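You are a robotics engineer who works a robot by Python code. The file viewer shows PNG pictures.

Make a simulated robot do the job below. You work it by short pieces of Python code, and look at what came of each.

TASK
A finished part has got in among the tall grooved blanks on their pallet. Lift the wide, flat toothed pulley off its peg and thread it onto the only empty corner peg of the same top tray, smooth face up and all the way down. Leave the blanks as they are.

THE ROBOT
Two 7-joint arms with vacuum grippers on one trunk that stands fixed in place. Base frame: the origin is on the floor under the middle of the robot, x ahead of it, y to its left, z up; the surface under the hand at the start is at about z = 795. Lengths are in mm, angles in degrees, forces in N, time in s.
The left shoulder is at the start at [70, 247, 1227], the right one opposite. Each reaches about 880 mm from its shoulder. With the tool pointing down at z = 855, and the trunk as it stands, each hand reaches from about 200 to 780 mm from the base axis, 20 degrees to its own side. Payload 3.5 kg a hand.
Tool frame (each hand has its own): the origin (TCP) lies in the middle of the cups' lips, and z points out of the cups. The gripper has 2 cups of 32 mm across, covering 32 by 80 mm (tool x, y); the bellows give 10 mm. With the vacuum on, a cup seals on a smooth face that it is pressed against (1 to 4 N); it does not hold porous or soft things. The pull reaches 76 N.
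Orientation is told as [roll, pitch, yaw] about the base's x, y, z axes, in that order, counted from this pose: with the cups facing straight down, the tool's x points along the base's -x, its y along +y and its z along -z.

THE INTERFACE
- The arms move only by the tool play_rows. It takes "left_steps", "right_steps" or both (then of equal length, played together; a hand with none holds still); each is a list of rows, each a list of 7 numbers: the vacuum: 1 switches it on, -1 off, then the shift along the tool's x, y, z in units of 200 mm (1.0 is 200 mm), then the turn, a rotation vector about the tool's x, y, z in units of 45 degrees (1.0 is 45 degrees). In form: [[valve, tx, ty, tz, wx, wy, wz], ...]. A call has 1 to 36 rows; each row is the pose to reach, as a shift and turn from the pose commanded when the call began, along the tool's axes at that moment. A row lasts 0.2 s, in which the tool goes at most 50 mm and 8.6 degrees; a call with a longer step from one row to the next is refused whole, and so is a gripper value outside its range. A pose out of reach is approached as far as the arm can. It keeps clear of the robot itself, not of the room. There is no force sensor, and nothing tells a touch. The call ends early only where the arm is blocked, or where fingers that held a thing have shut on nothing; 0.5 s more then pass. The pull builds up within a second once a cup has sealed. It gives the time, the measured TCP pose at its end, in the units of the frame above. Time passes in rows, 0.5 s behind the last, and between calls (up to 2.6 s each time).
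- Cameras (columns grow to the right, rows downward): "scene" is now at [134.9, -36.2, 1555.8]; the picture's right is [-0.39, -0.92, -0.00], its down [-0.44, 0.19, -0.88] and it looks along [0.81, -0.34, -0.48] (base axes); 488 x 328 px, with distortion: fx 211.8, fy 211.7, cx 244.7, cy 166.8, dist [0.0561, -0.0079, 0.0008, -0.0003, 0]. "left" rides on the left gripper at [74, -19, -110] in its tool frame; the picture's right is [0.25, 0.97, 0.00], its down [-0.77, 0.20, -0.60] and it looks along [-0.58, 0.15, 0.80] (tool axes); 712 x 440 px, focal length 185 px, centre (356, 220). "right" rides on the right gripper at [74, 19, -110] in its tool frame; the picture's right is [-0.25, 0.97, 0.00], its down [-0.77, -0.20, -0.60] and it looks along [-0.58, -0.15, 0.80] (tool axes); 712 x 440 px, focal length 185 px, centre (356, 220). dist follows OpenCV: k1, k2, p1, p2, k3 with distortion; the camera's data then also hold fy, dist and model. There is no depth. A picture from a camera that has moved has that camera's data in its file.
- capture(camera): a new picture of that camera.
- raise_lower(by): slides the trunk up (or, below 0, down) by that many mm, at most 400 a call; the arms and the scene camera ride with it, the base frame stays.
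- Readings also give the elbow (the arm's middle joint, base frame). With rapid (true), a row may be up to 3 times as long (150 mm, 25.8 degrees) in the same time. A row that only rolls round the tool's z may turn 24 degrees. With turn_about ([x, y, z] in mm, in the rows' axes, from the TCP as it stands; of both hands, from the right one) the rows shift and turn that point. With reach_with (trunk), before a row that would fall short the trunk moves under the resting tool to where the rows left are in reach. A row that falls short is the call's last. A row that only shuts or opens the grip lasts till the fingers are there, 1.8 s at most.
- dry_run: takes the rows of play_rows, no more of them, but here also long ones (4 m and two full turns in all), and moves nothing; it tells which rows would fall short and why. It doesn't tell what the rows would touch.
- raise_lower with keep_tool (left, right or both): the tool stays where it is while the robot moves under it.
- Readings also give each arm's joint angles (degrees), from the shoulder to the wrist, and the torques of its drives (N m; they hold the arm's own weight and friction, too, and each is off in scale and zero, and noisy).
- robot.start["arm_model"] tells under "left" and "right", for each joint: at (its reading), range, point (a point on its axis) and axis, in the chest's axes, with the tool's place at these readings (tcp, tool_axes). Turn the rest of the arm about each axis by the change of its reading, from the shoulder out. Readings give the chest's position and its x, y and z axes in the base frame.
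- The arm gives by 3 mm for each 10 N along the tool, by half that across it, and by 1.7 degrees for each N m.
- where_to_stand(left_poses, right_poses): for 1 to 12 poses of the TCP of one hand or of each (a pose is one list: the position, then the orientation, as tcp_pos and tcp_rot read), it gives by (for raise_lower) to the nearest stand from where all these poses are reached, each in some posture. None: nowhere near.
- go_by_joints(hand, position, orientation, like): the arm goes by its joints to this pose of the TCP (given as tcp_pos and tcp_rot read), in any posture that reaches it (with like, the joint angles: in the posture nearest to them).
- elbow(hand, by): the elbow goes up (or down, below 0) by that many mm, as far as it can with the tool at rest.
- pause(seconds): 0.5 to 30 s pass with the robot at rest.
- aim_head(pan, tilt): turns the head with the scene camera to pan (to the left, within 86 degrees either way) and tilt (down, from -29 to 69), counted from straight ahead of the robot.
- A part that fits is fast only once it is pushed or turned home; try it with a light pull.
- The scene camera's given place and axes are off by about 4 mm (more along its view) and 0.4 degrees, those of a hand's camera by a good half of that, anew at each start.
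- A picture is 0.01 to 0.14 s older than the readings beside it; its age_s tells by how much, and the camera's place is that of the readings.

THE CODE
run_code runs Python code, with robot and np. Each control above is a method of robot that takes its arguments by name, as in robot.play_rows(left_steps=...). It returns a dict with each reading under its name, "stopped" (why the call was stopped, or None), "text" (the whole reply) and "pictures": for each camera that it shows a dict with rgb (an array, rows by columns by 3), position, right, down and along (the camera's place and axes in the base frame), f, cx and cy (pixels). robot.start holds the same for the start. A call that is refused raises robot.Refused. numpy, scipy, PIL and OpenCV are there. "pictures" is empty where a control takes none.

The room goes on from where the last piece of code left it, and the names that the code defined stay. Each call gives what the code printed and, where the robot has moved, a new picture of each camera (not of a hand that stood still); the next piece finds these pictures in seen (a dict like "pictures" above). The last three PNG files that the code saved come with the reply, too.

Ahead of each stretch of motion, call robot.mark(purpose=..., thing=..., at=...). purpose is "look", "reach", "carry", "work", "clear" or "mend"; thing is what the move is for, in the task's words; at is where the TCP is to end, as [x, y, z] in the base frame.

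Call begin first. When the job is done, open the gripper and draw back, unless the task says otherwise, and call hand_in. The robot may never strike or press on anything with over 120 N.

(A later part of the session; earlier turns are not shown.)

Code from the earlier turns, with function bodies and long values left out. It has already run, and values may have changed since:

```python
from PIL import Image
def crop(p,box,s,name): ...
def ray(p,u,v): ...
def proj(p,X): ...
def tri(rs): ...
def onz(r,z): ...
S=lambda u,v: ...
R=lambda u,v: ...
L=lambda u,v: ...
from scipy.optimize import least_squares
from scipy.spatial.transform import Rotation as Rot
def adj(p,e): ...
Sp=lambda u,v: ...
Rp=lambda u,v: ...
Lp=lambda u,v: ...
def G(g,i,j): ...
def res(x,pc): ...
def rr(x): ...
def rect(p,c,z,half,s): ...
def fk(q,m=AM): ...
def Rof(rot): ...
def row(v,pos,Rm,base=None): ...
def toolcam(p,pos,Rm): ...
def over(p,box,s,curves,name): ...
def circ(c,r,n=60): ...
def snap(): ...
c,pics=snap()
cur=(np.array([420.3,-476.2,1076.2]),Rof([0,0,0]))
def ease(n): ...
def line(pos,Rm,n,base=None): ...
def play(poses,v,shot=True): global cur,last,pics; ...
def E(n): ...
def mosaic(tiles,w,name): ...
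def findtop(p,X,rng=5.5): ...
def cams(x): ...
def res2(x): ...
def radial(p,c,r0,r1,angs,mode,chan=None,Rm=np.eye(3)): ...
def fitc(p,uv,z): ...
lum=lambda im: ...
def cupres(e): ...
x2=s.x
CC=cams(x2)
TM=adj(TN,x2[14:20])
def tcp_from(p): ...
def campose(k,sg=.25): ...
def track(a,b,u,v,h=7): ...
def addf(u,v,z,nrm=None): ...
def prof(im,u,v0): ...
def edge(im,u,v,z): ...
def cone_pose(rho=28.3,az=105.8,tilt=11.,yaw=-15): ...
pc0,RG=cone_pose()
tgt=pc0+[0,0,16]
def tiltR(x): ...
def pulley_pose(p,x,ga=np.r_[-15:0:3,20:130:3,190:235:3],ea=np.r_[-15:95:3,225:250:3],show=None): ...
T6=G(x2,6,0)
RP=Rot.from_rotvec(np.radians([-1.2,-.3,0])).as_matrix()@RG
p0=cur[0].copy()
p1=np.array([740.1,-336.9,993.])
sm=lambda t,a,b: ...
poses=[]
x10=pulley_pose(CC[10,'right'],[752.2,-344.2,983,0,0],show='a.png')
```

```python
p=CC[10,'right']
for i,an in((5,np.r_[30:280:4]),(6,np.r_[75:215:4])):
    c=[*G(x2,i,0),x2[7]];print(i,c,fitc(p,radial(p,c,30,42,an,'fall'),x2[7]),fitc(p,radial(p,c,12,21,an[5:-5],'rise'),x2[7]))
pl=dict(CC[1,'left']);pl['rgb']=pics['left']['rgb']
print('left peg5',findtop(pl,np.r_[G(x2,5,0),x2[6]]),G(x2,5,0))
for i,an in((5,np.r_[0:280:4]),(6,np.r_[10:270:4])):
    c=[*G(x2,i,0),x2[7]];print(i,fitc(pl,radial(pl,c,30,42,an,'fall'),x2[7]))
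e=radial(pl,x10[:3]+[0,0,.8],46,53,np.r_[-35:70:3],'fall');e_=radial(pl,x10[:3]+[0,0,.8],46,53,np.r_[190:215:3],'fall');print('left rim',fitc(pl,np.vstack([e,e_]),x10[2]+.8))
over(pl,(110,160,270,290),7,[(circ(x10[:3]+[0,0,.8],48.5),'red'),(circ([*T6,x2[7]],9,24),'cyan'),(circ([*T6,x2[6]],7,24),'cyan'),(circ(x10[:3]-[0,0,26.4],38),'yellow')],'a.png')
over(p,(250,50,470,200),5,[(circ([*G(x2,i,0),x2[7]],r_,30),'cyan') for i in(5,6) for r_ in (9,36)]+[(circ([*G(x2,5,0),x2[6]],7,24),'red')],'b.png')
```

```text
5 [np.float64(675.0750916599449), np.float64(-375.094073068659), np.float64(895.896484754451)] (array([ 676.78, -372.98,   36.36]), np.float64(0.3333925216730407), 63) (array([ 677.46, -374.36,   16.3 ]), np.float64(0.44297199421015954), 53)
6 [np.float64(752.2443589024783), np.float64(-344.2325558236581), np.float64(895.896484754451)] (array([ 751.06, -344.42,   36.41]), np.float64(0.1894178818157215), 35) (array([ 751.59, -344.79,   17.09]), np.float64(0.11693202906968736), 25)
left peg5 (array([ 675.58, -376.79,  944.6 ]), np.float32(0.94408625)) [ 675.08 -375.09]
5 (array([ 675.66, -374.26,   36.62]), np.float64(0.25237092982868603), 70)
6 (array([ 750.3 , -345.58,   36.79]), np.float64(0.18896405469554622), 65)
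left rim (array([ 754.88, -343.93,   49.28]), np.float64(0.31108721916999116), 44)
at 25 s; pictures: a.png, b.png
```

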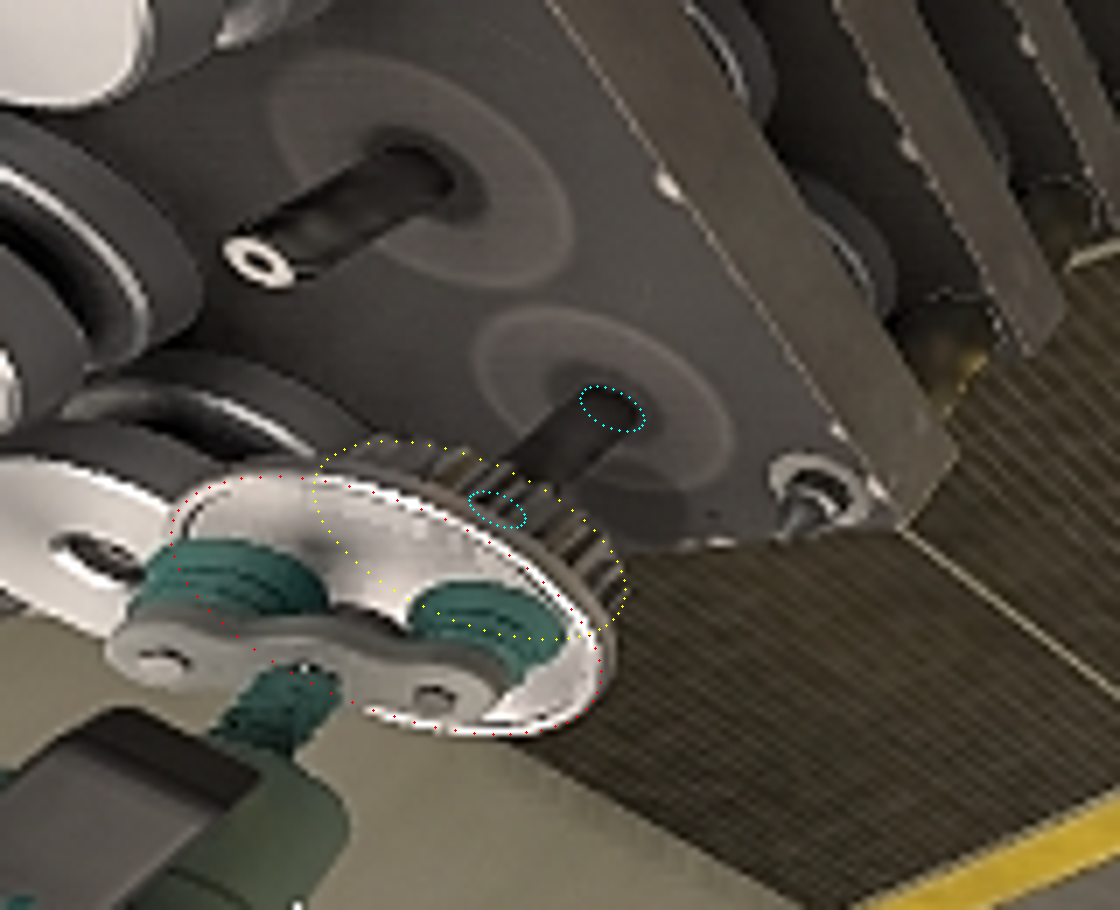

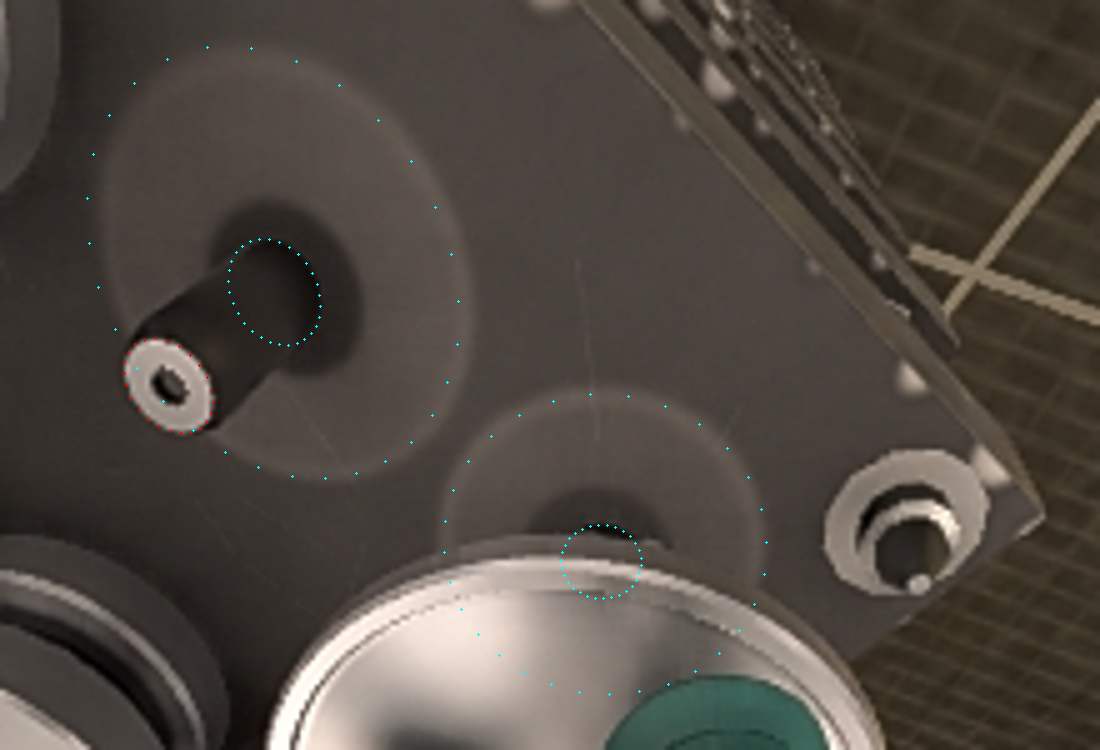

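```python
p0=cur[0].copy();p1=p0+[-2.2,-2.2,-27]
robot.mark(purpose="carry",thing="wide, flat toothed pulley",at=[float(p1[0]),float(p1[1]),930.5])
poses=[(p0+(p1-p0)*np.array([sm(k,0,3),sm(k,0,3),sm(k,0,8)]),RP) for k in range(1,9)]
play(poses,1)
CC[11,'right']=campose(11)
x11=pulley_pose(CC[11,'right'],[752.2,-344.2,956.8,0,0],show='a.png')
crop(pics['left'],(110,160,270,320),6,'b.png')
```

```text
stopped None cmd [ 737.9 -339.1  966. ] {'time': 26.6, 'right_tcp_pos': [738.2, -339.8, 964.5], 'right_tcp_rot': [-10.6, -6.3, -14.4], 'right_joint angles': [113.1, -0.7, -16.2, 46.6, -7.7, -62.6, 16.7], 'right_joint torques': [8.23, 4.3, -4.25, 1.95, 1.21, 0.16, 0.07], 'right_elbow': [411.1, -252.2, 1246.3], "right joints allow a turn about the tool's z of": [210.0, -230.0], 'chest position': [0.8, 0.1, 1138.3]}
11 [(4, 0), (4, 2), (5, 0)] [ 0.13  0.97  0.16 -0.02  0.01 -0.02] [-0.01  0.01  0.02  0.05  0.02  0.02] (array([ 738.65, -340.27,  964.9 ]), array([-10.66,  -6.2 , -14.41]))
pulley [ 751.64 -344.98  956.22   -0.03    0.08] res 0.11602646928890437 103 bottom [ 751.6  -344.99  929.82]
at 27 s; pictures: scene, right, a.png, b.png
```

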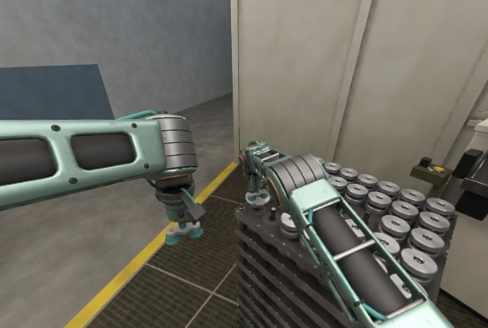

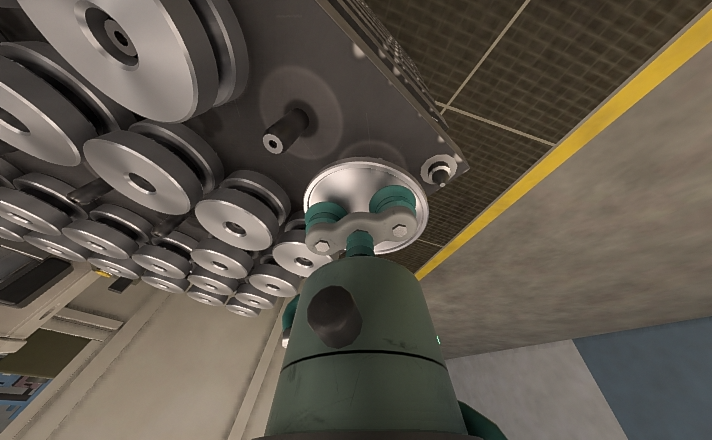

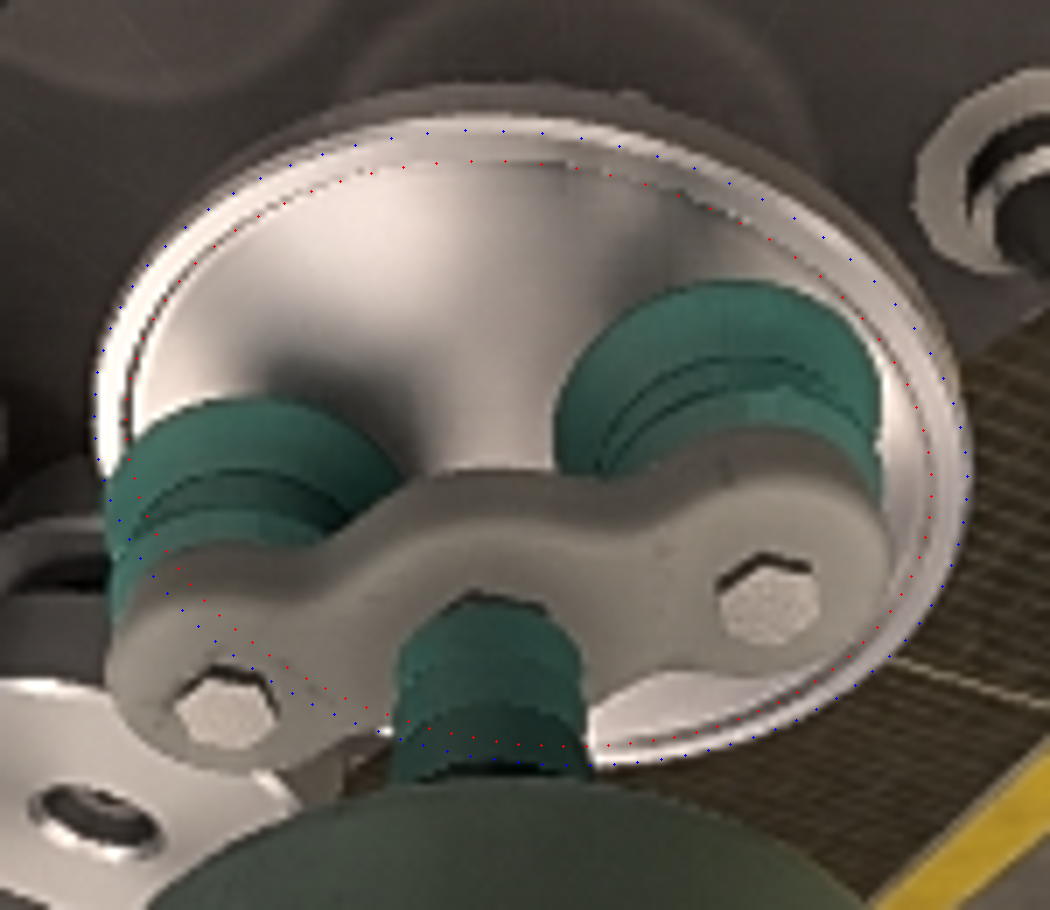

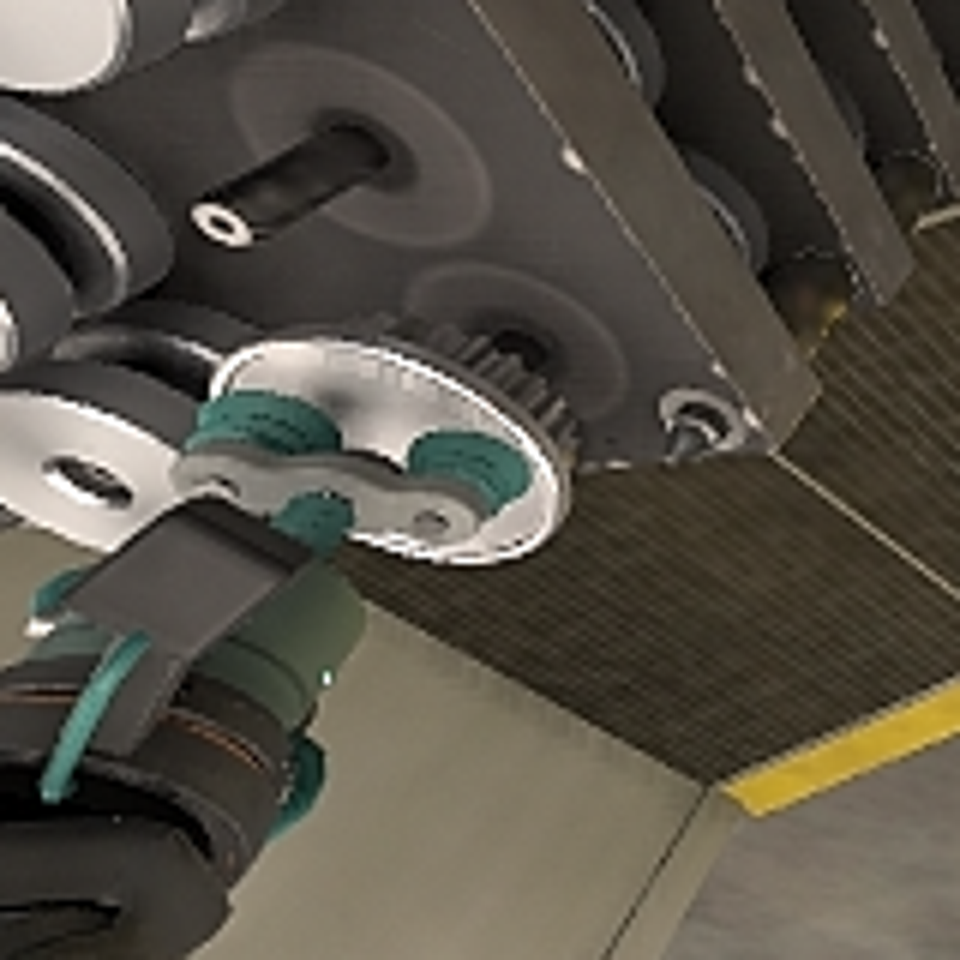

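```python
robot.mark(purpose="carry",thing="wide, flat toothed pulley",at=[738.3,-338.6,929])
play(line([738.3,-338.6,929],RP,8),1)
CC[12,'right']=campose(12)
x12=pulley_pose(CC[12,'right'],[752.2,-344.2,922.3,0,0],show='a.png')
crop(pics['left'],(110,160,270,320),6,'b.png')
```

```text
stopped None cmd [ 738.3 -338.6  929. ] {'time': 28.3, 'right_tcp_pos': [738.7, -337.9, 931.3], 'right_tcp_rot': [-10.6, -6.5, -14.5], 'right_joint angles': [110.2, -0.7, -15.9, 46.8, -7.1, -59.5, 17.0], 'right_joint torques': [2.39, 4.71, -2.34, 3.82, 0.72, -0.2, 0.1], 'right_elbow': [414.9, -250.3, 1232.6], "right joints allow a turn about the tool's z of": [210.0, -230.0], 'chest position': [0.0, 0.3, 1138.1]}
12 [(3, 2), (4, 2), (5, 0)] [-0.94 -0.36 -0.31 -0.   -0.01 -0.01] [ 0.12  0.2  -0.31 -0.11 -0.02 -0.07] (array([ 738.15, -340.  ,  930.94]), array([-10.59,  -6.31, -14.46]))
pulley [ 751.05 -344.69  922.41   -0.14    0.21] res 0.12970249676203238 102 bottom [ 750.96 -344.76  896.01]
at 28 s; pictures: scene, right, a.png, b.png
```

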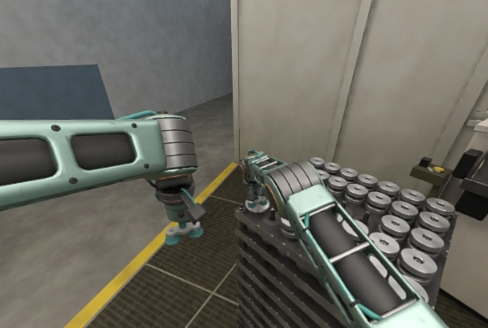

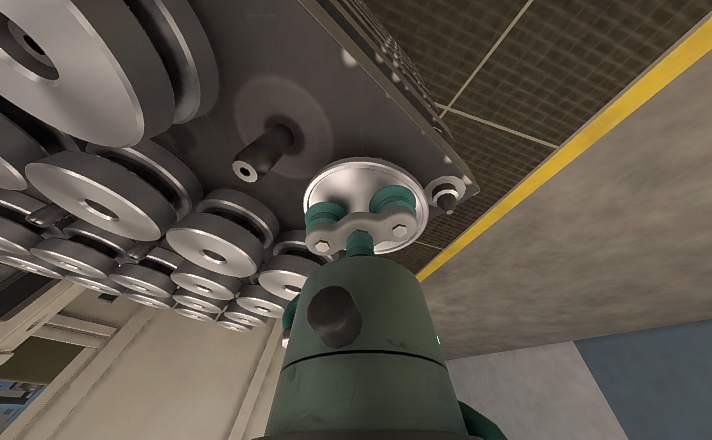

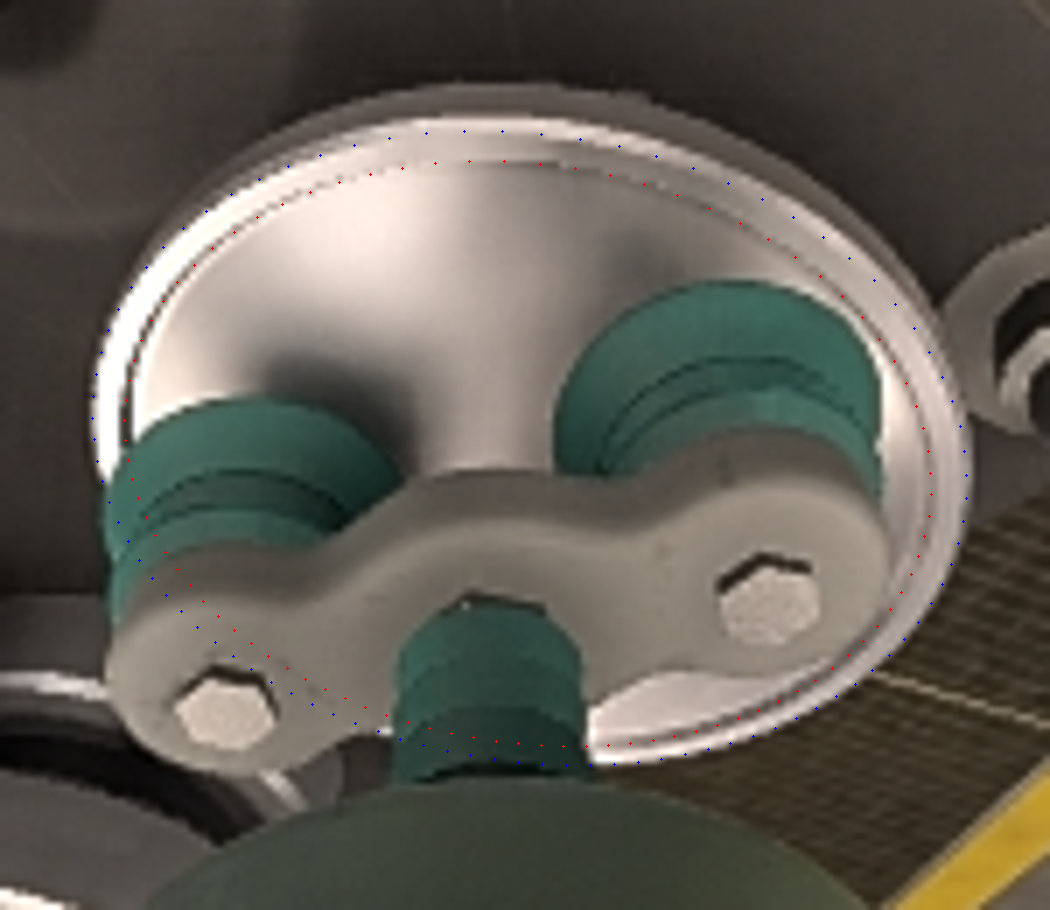

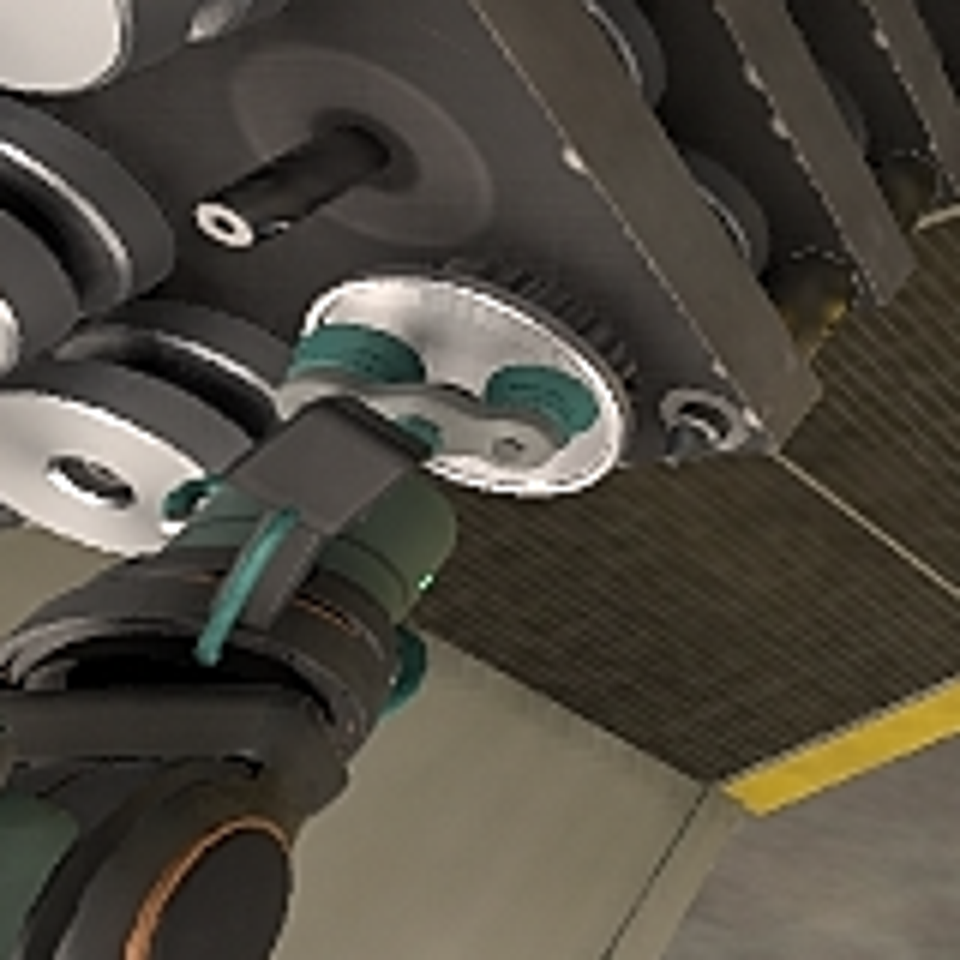

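```python
p0=cur[0].copy();p1=np.array([705.,-334,1070])
robot.mark(purpose="clear",thing="wide, flat toothed pulley",at=[705,-334,1070])
poses=[cur]*4+[(p0+(p1-p0)*np.array([sm(k,3,10),sm(k,3,10),sm(k,0,10)]),RP) for k in range(1,11)]
play(poses,-1)
p=CC[13,'right']=campose(13)
c=[*T6,922.3];an=np.r_[60:290:4]
print('groove',fitc(p,radial(p,c,42,47.3,an,'dark'),922.3),'peg',findtop(p,np.r_[T6,x2[6]]),T6)
crop(pics['right'],(290,110,450,230),7,'a.png')
crop(pics['left'],(110,150,270,280),7,'b.png')
Image.fromarray(np.hstack([rect(CC[0,'right'],(606,-655),948.4,400,.8),rect(p,(606,-655),948.4,400,.8)])).save('c.png')
```

```text
stopped None cmd [ 705. -334. 1070.] {'time': 32.5, 'right_tcp_pos': [705.8, -333.3, 1068.4], 'right_tcp_rot': [-10.5, -6.4, -14.5], 'right_joint angles': [127.4, -2.5, -16.5, 57.1, -8.4, -66.4, 15.4], 'right_joint torques': [26.61, -0.85, -2.64, -7.64, 0.44, -0.05, 0.08], 'right_elbow': [371.5, -240.8, 1333.0], "right joints allow a turn about the tool's z of": [230.0, -250.0], 'chest position': [0.2, 0.1, 1137.9]}
13 [(2, 2), (3, 1), (4, 0), (4, 1), (4, 2), (5, 0), (5, 2), (6, 0)] [-0.04  0.21  0.28 -0.   -0.   -0.08] [-0.12  0.07 -0.03 -0.03  0.01  0.07  0.01  0.12  0.08  0.07  0.06  0.02
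  0.24 -0.1  -0.18 -0.27] (array([ 705.2 , -334.09, 1069.27]), array([-10.52,  -6.32, -14.51]))
groove (array([ 750.97, -344.32,   45.15]), np.float64(0.12415657841363625), 58) peg (array([ 752.54, -344.13,  944.6 ]), np.float32(0.9043393)) [ 752.24 -344.23]
at 33 s; pictures: scene, right, a.png, b.png, c.png
```

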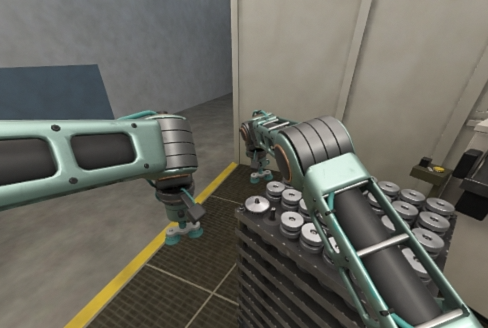

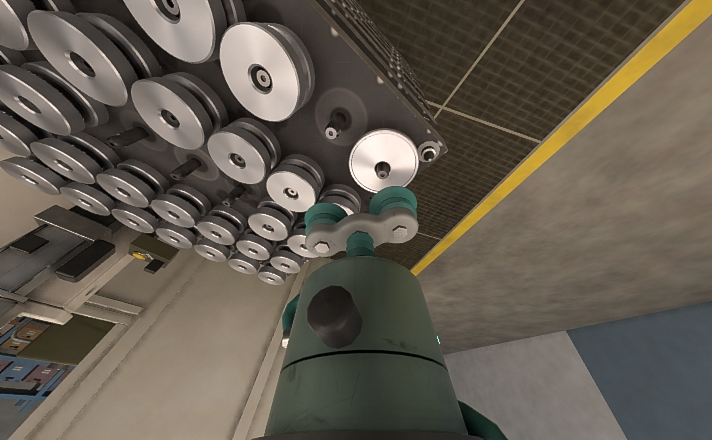

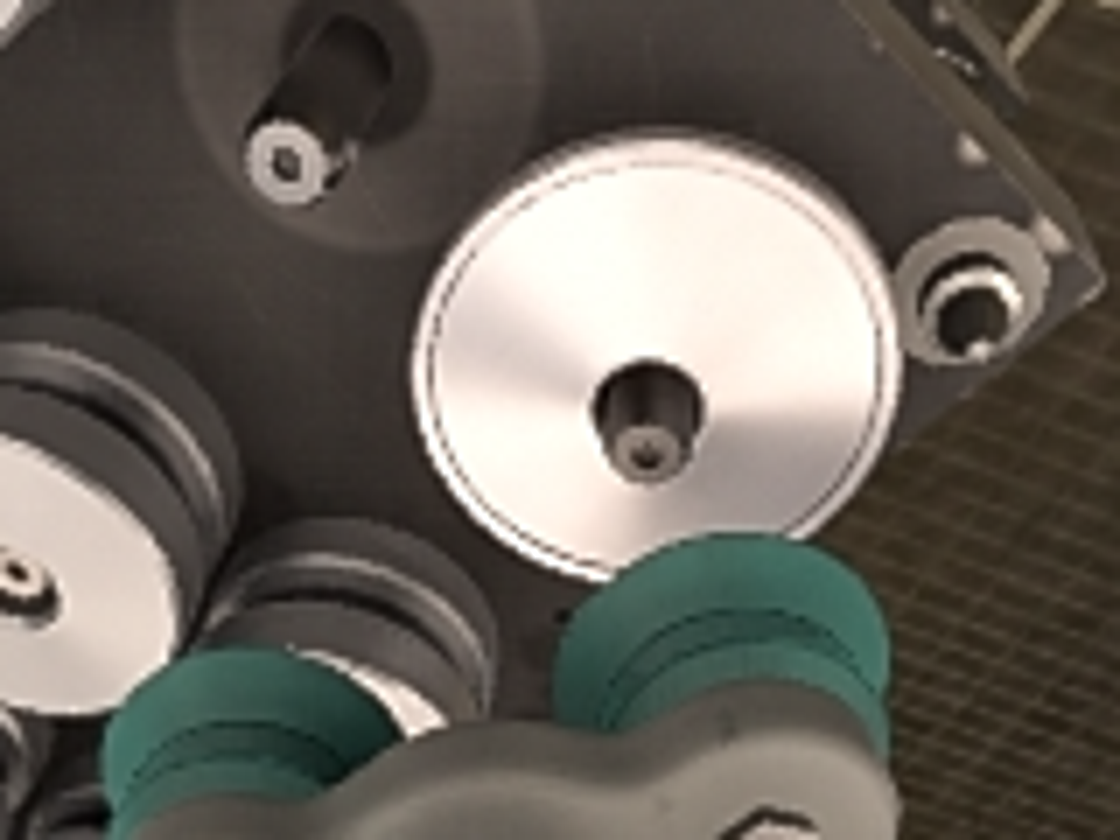

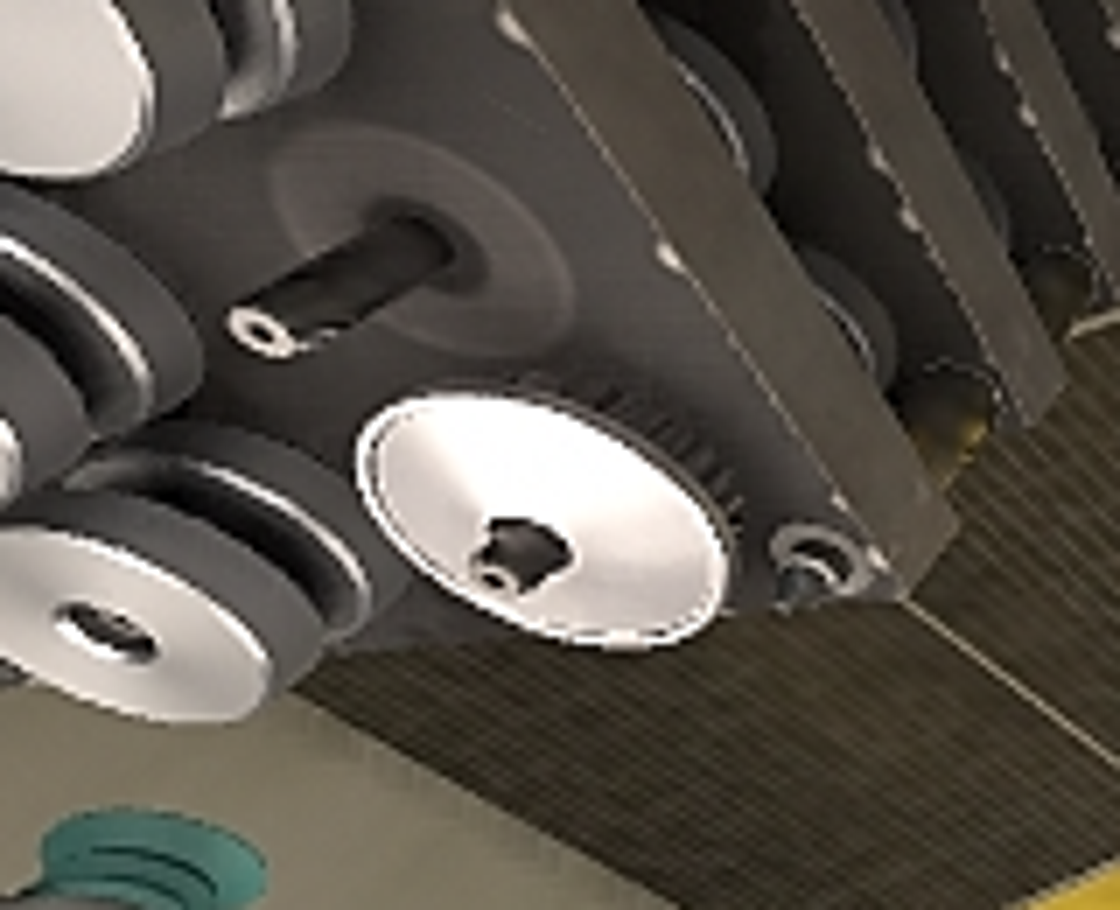

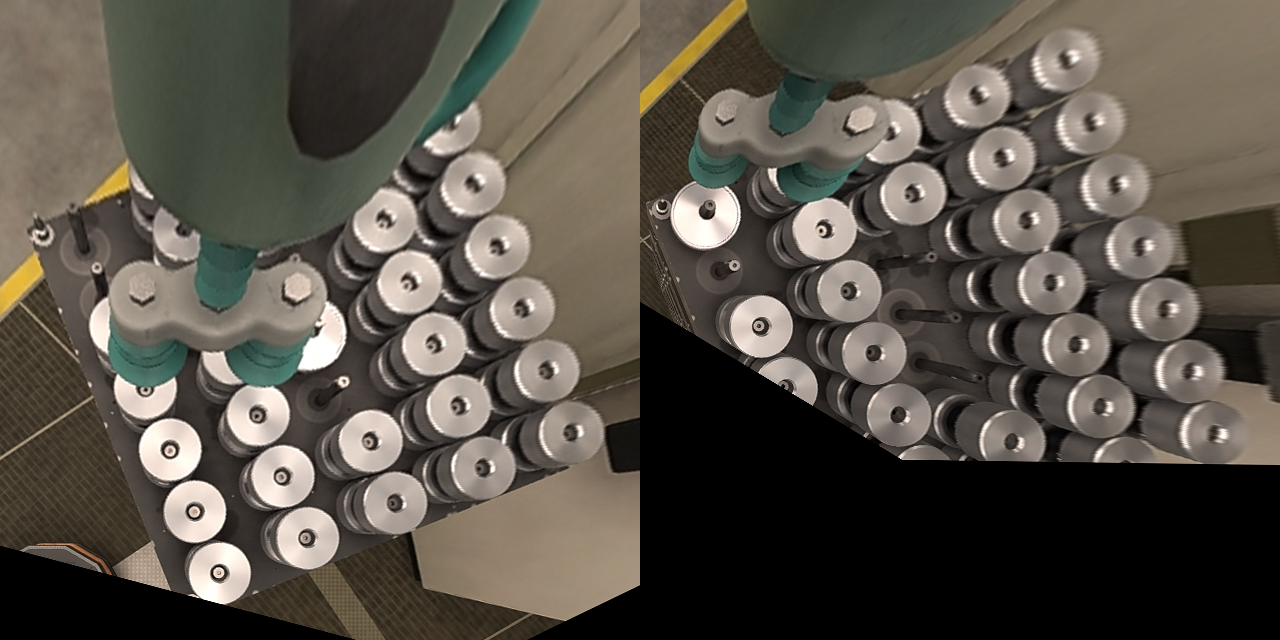

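Request:
hand_in()

```text
Handed in.
```

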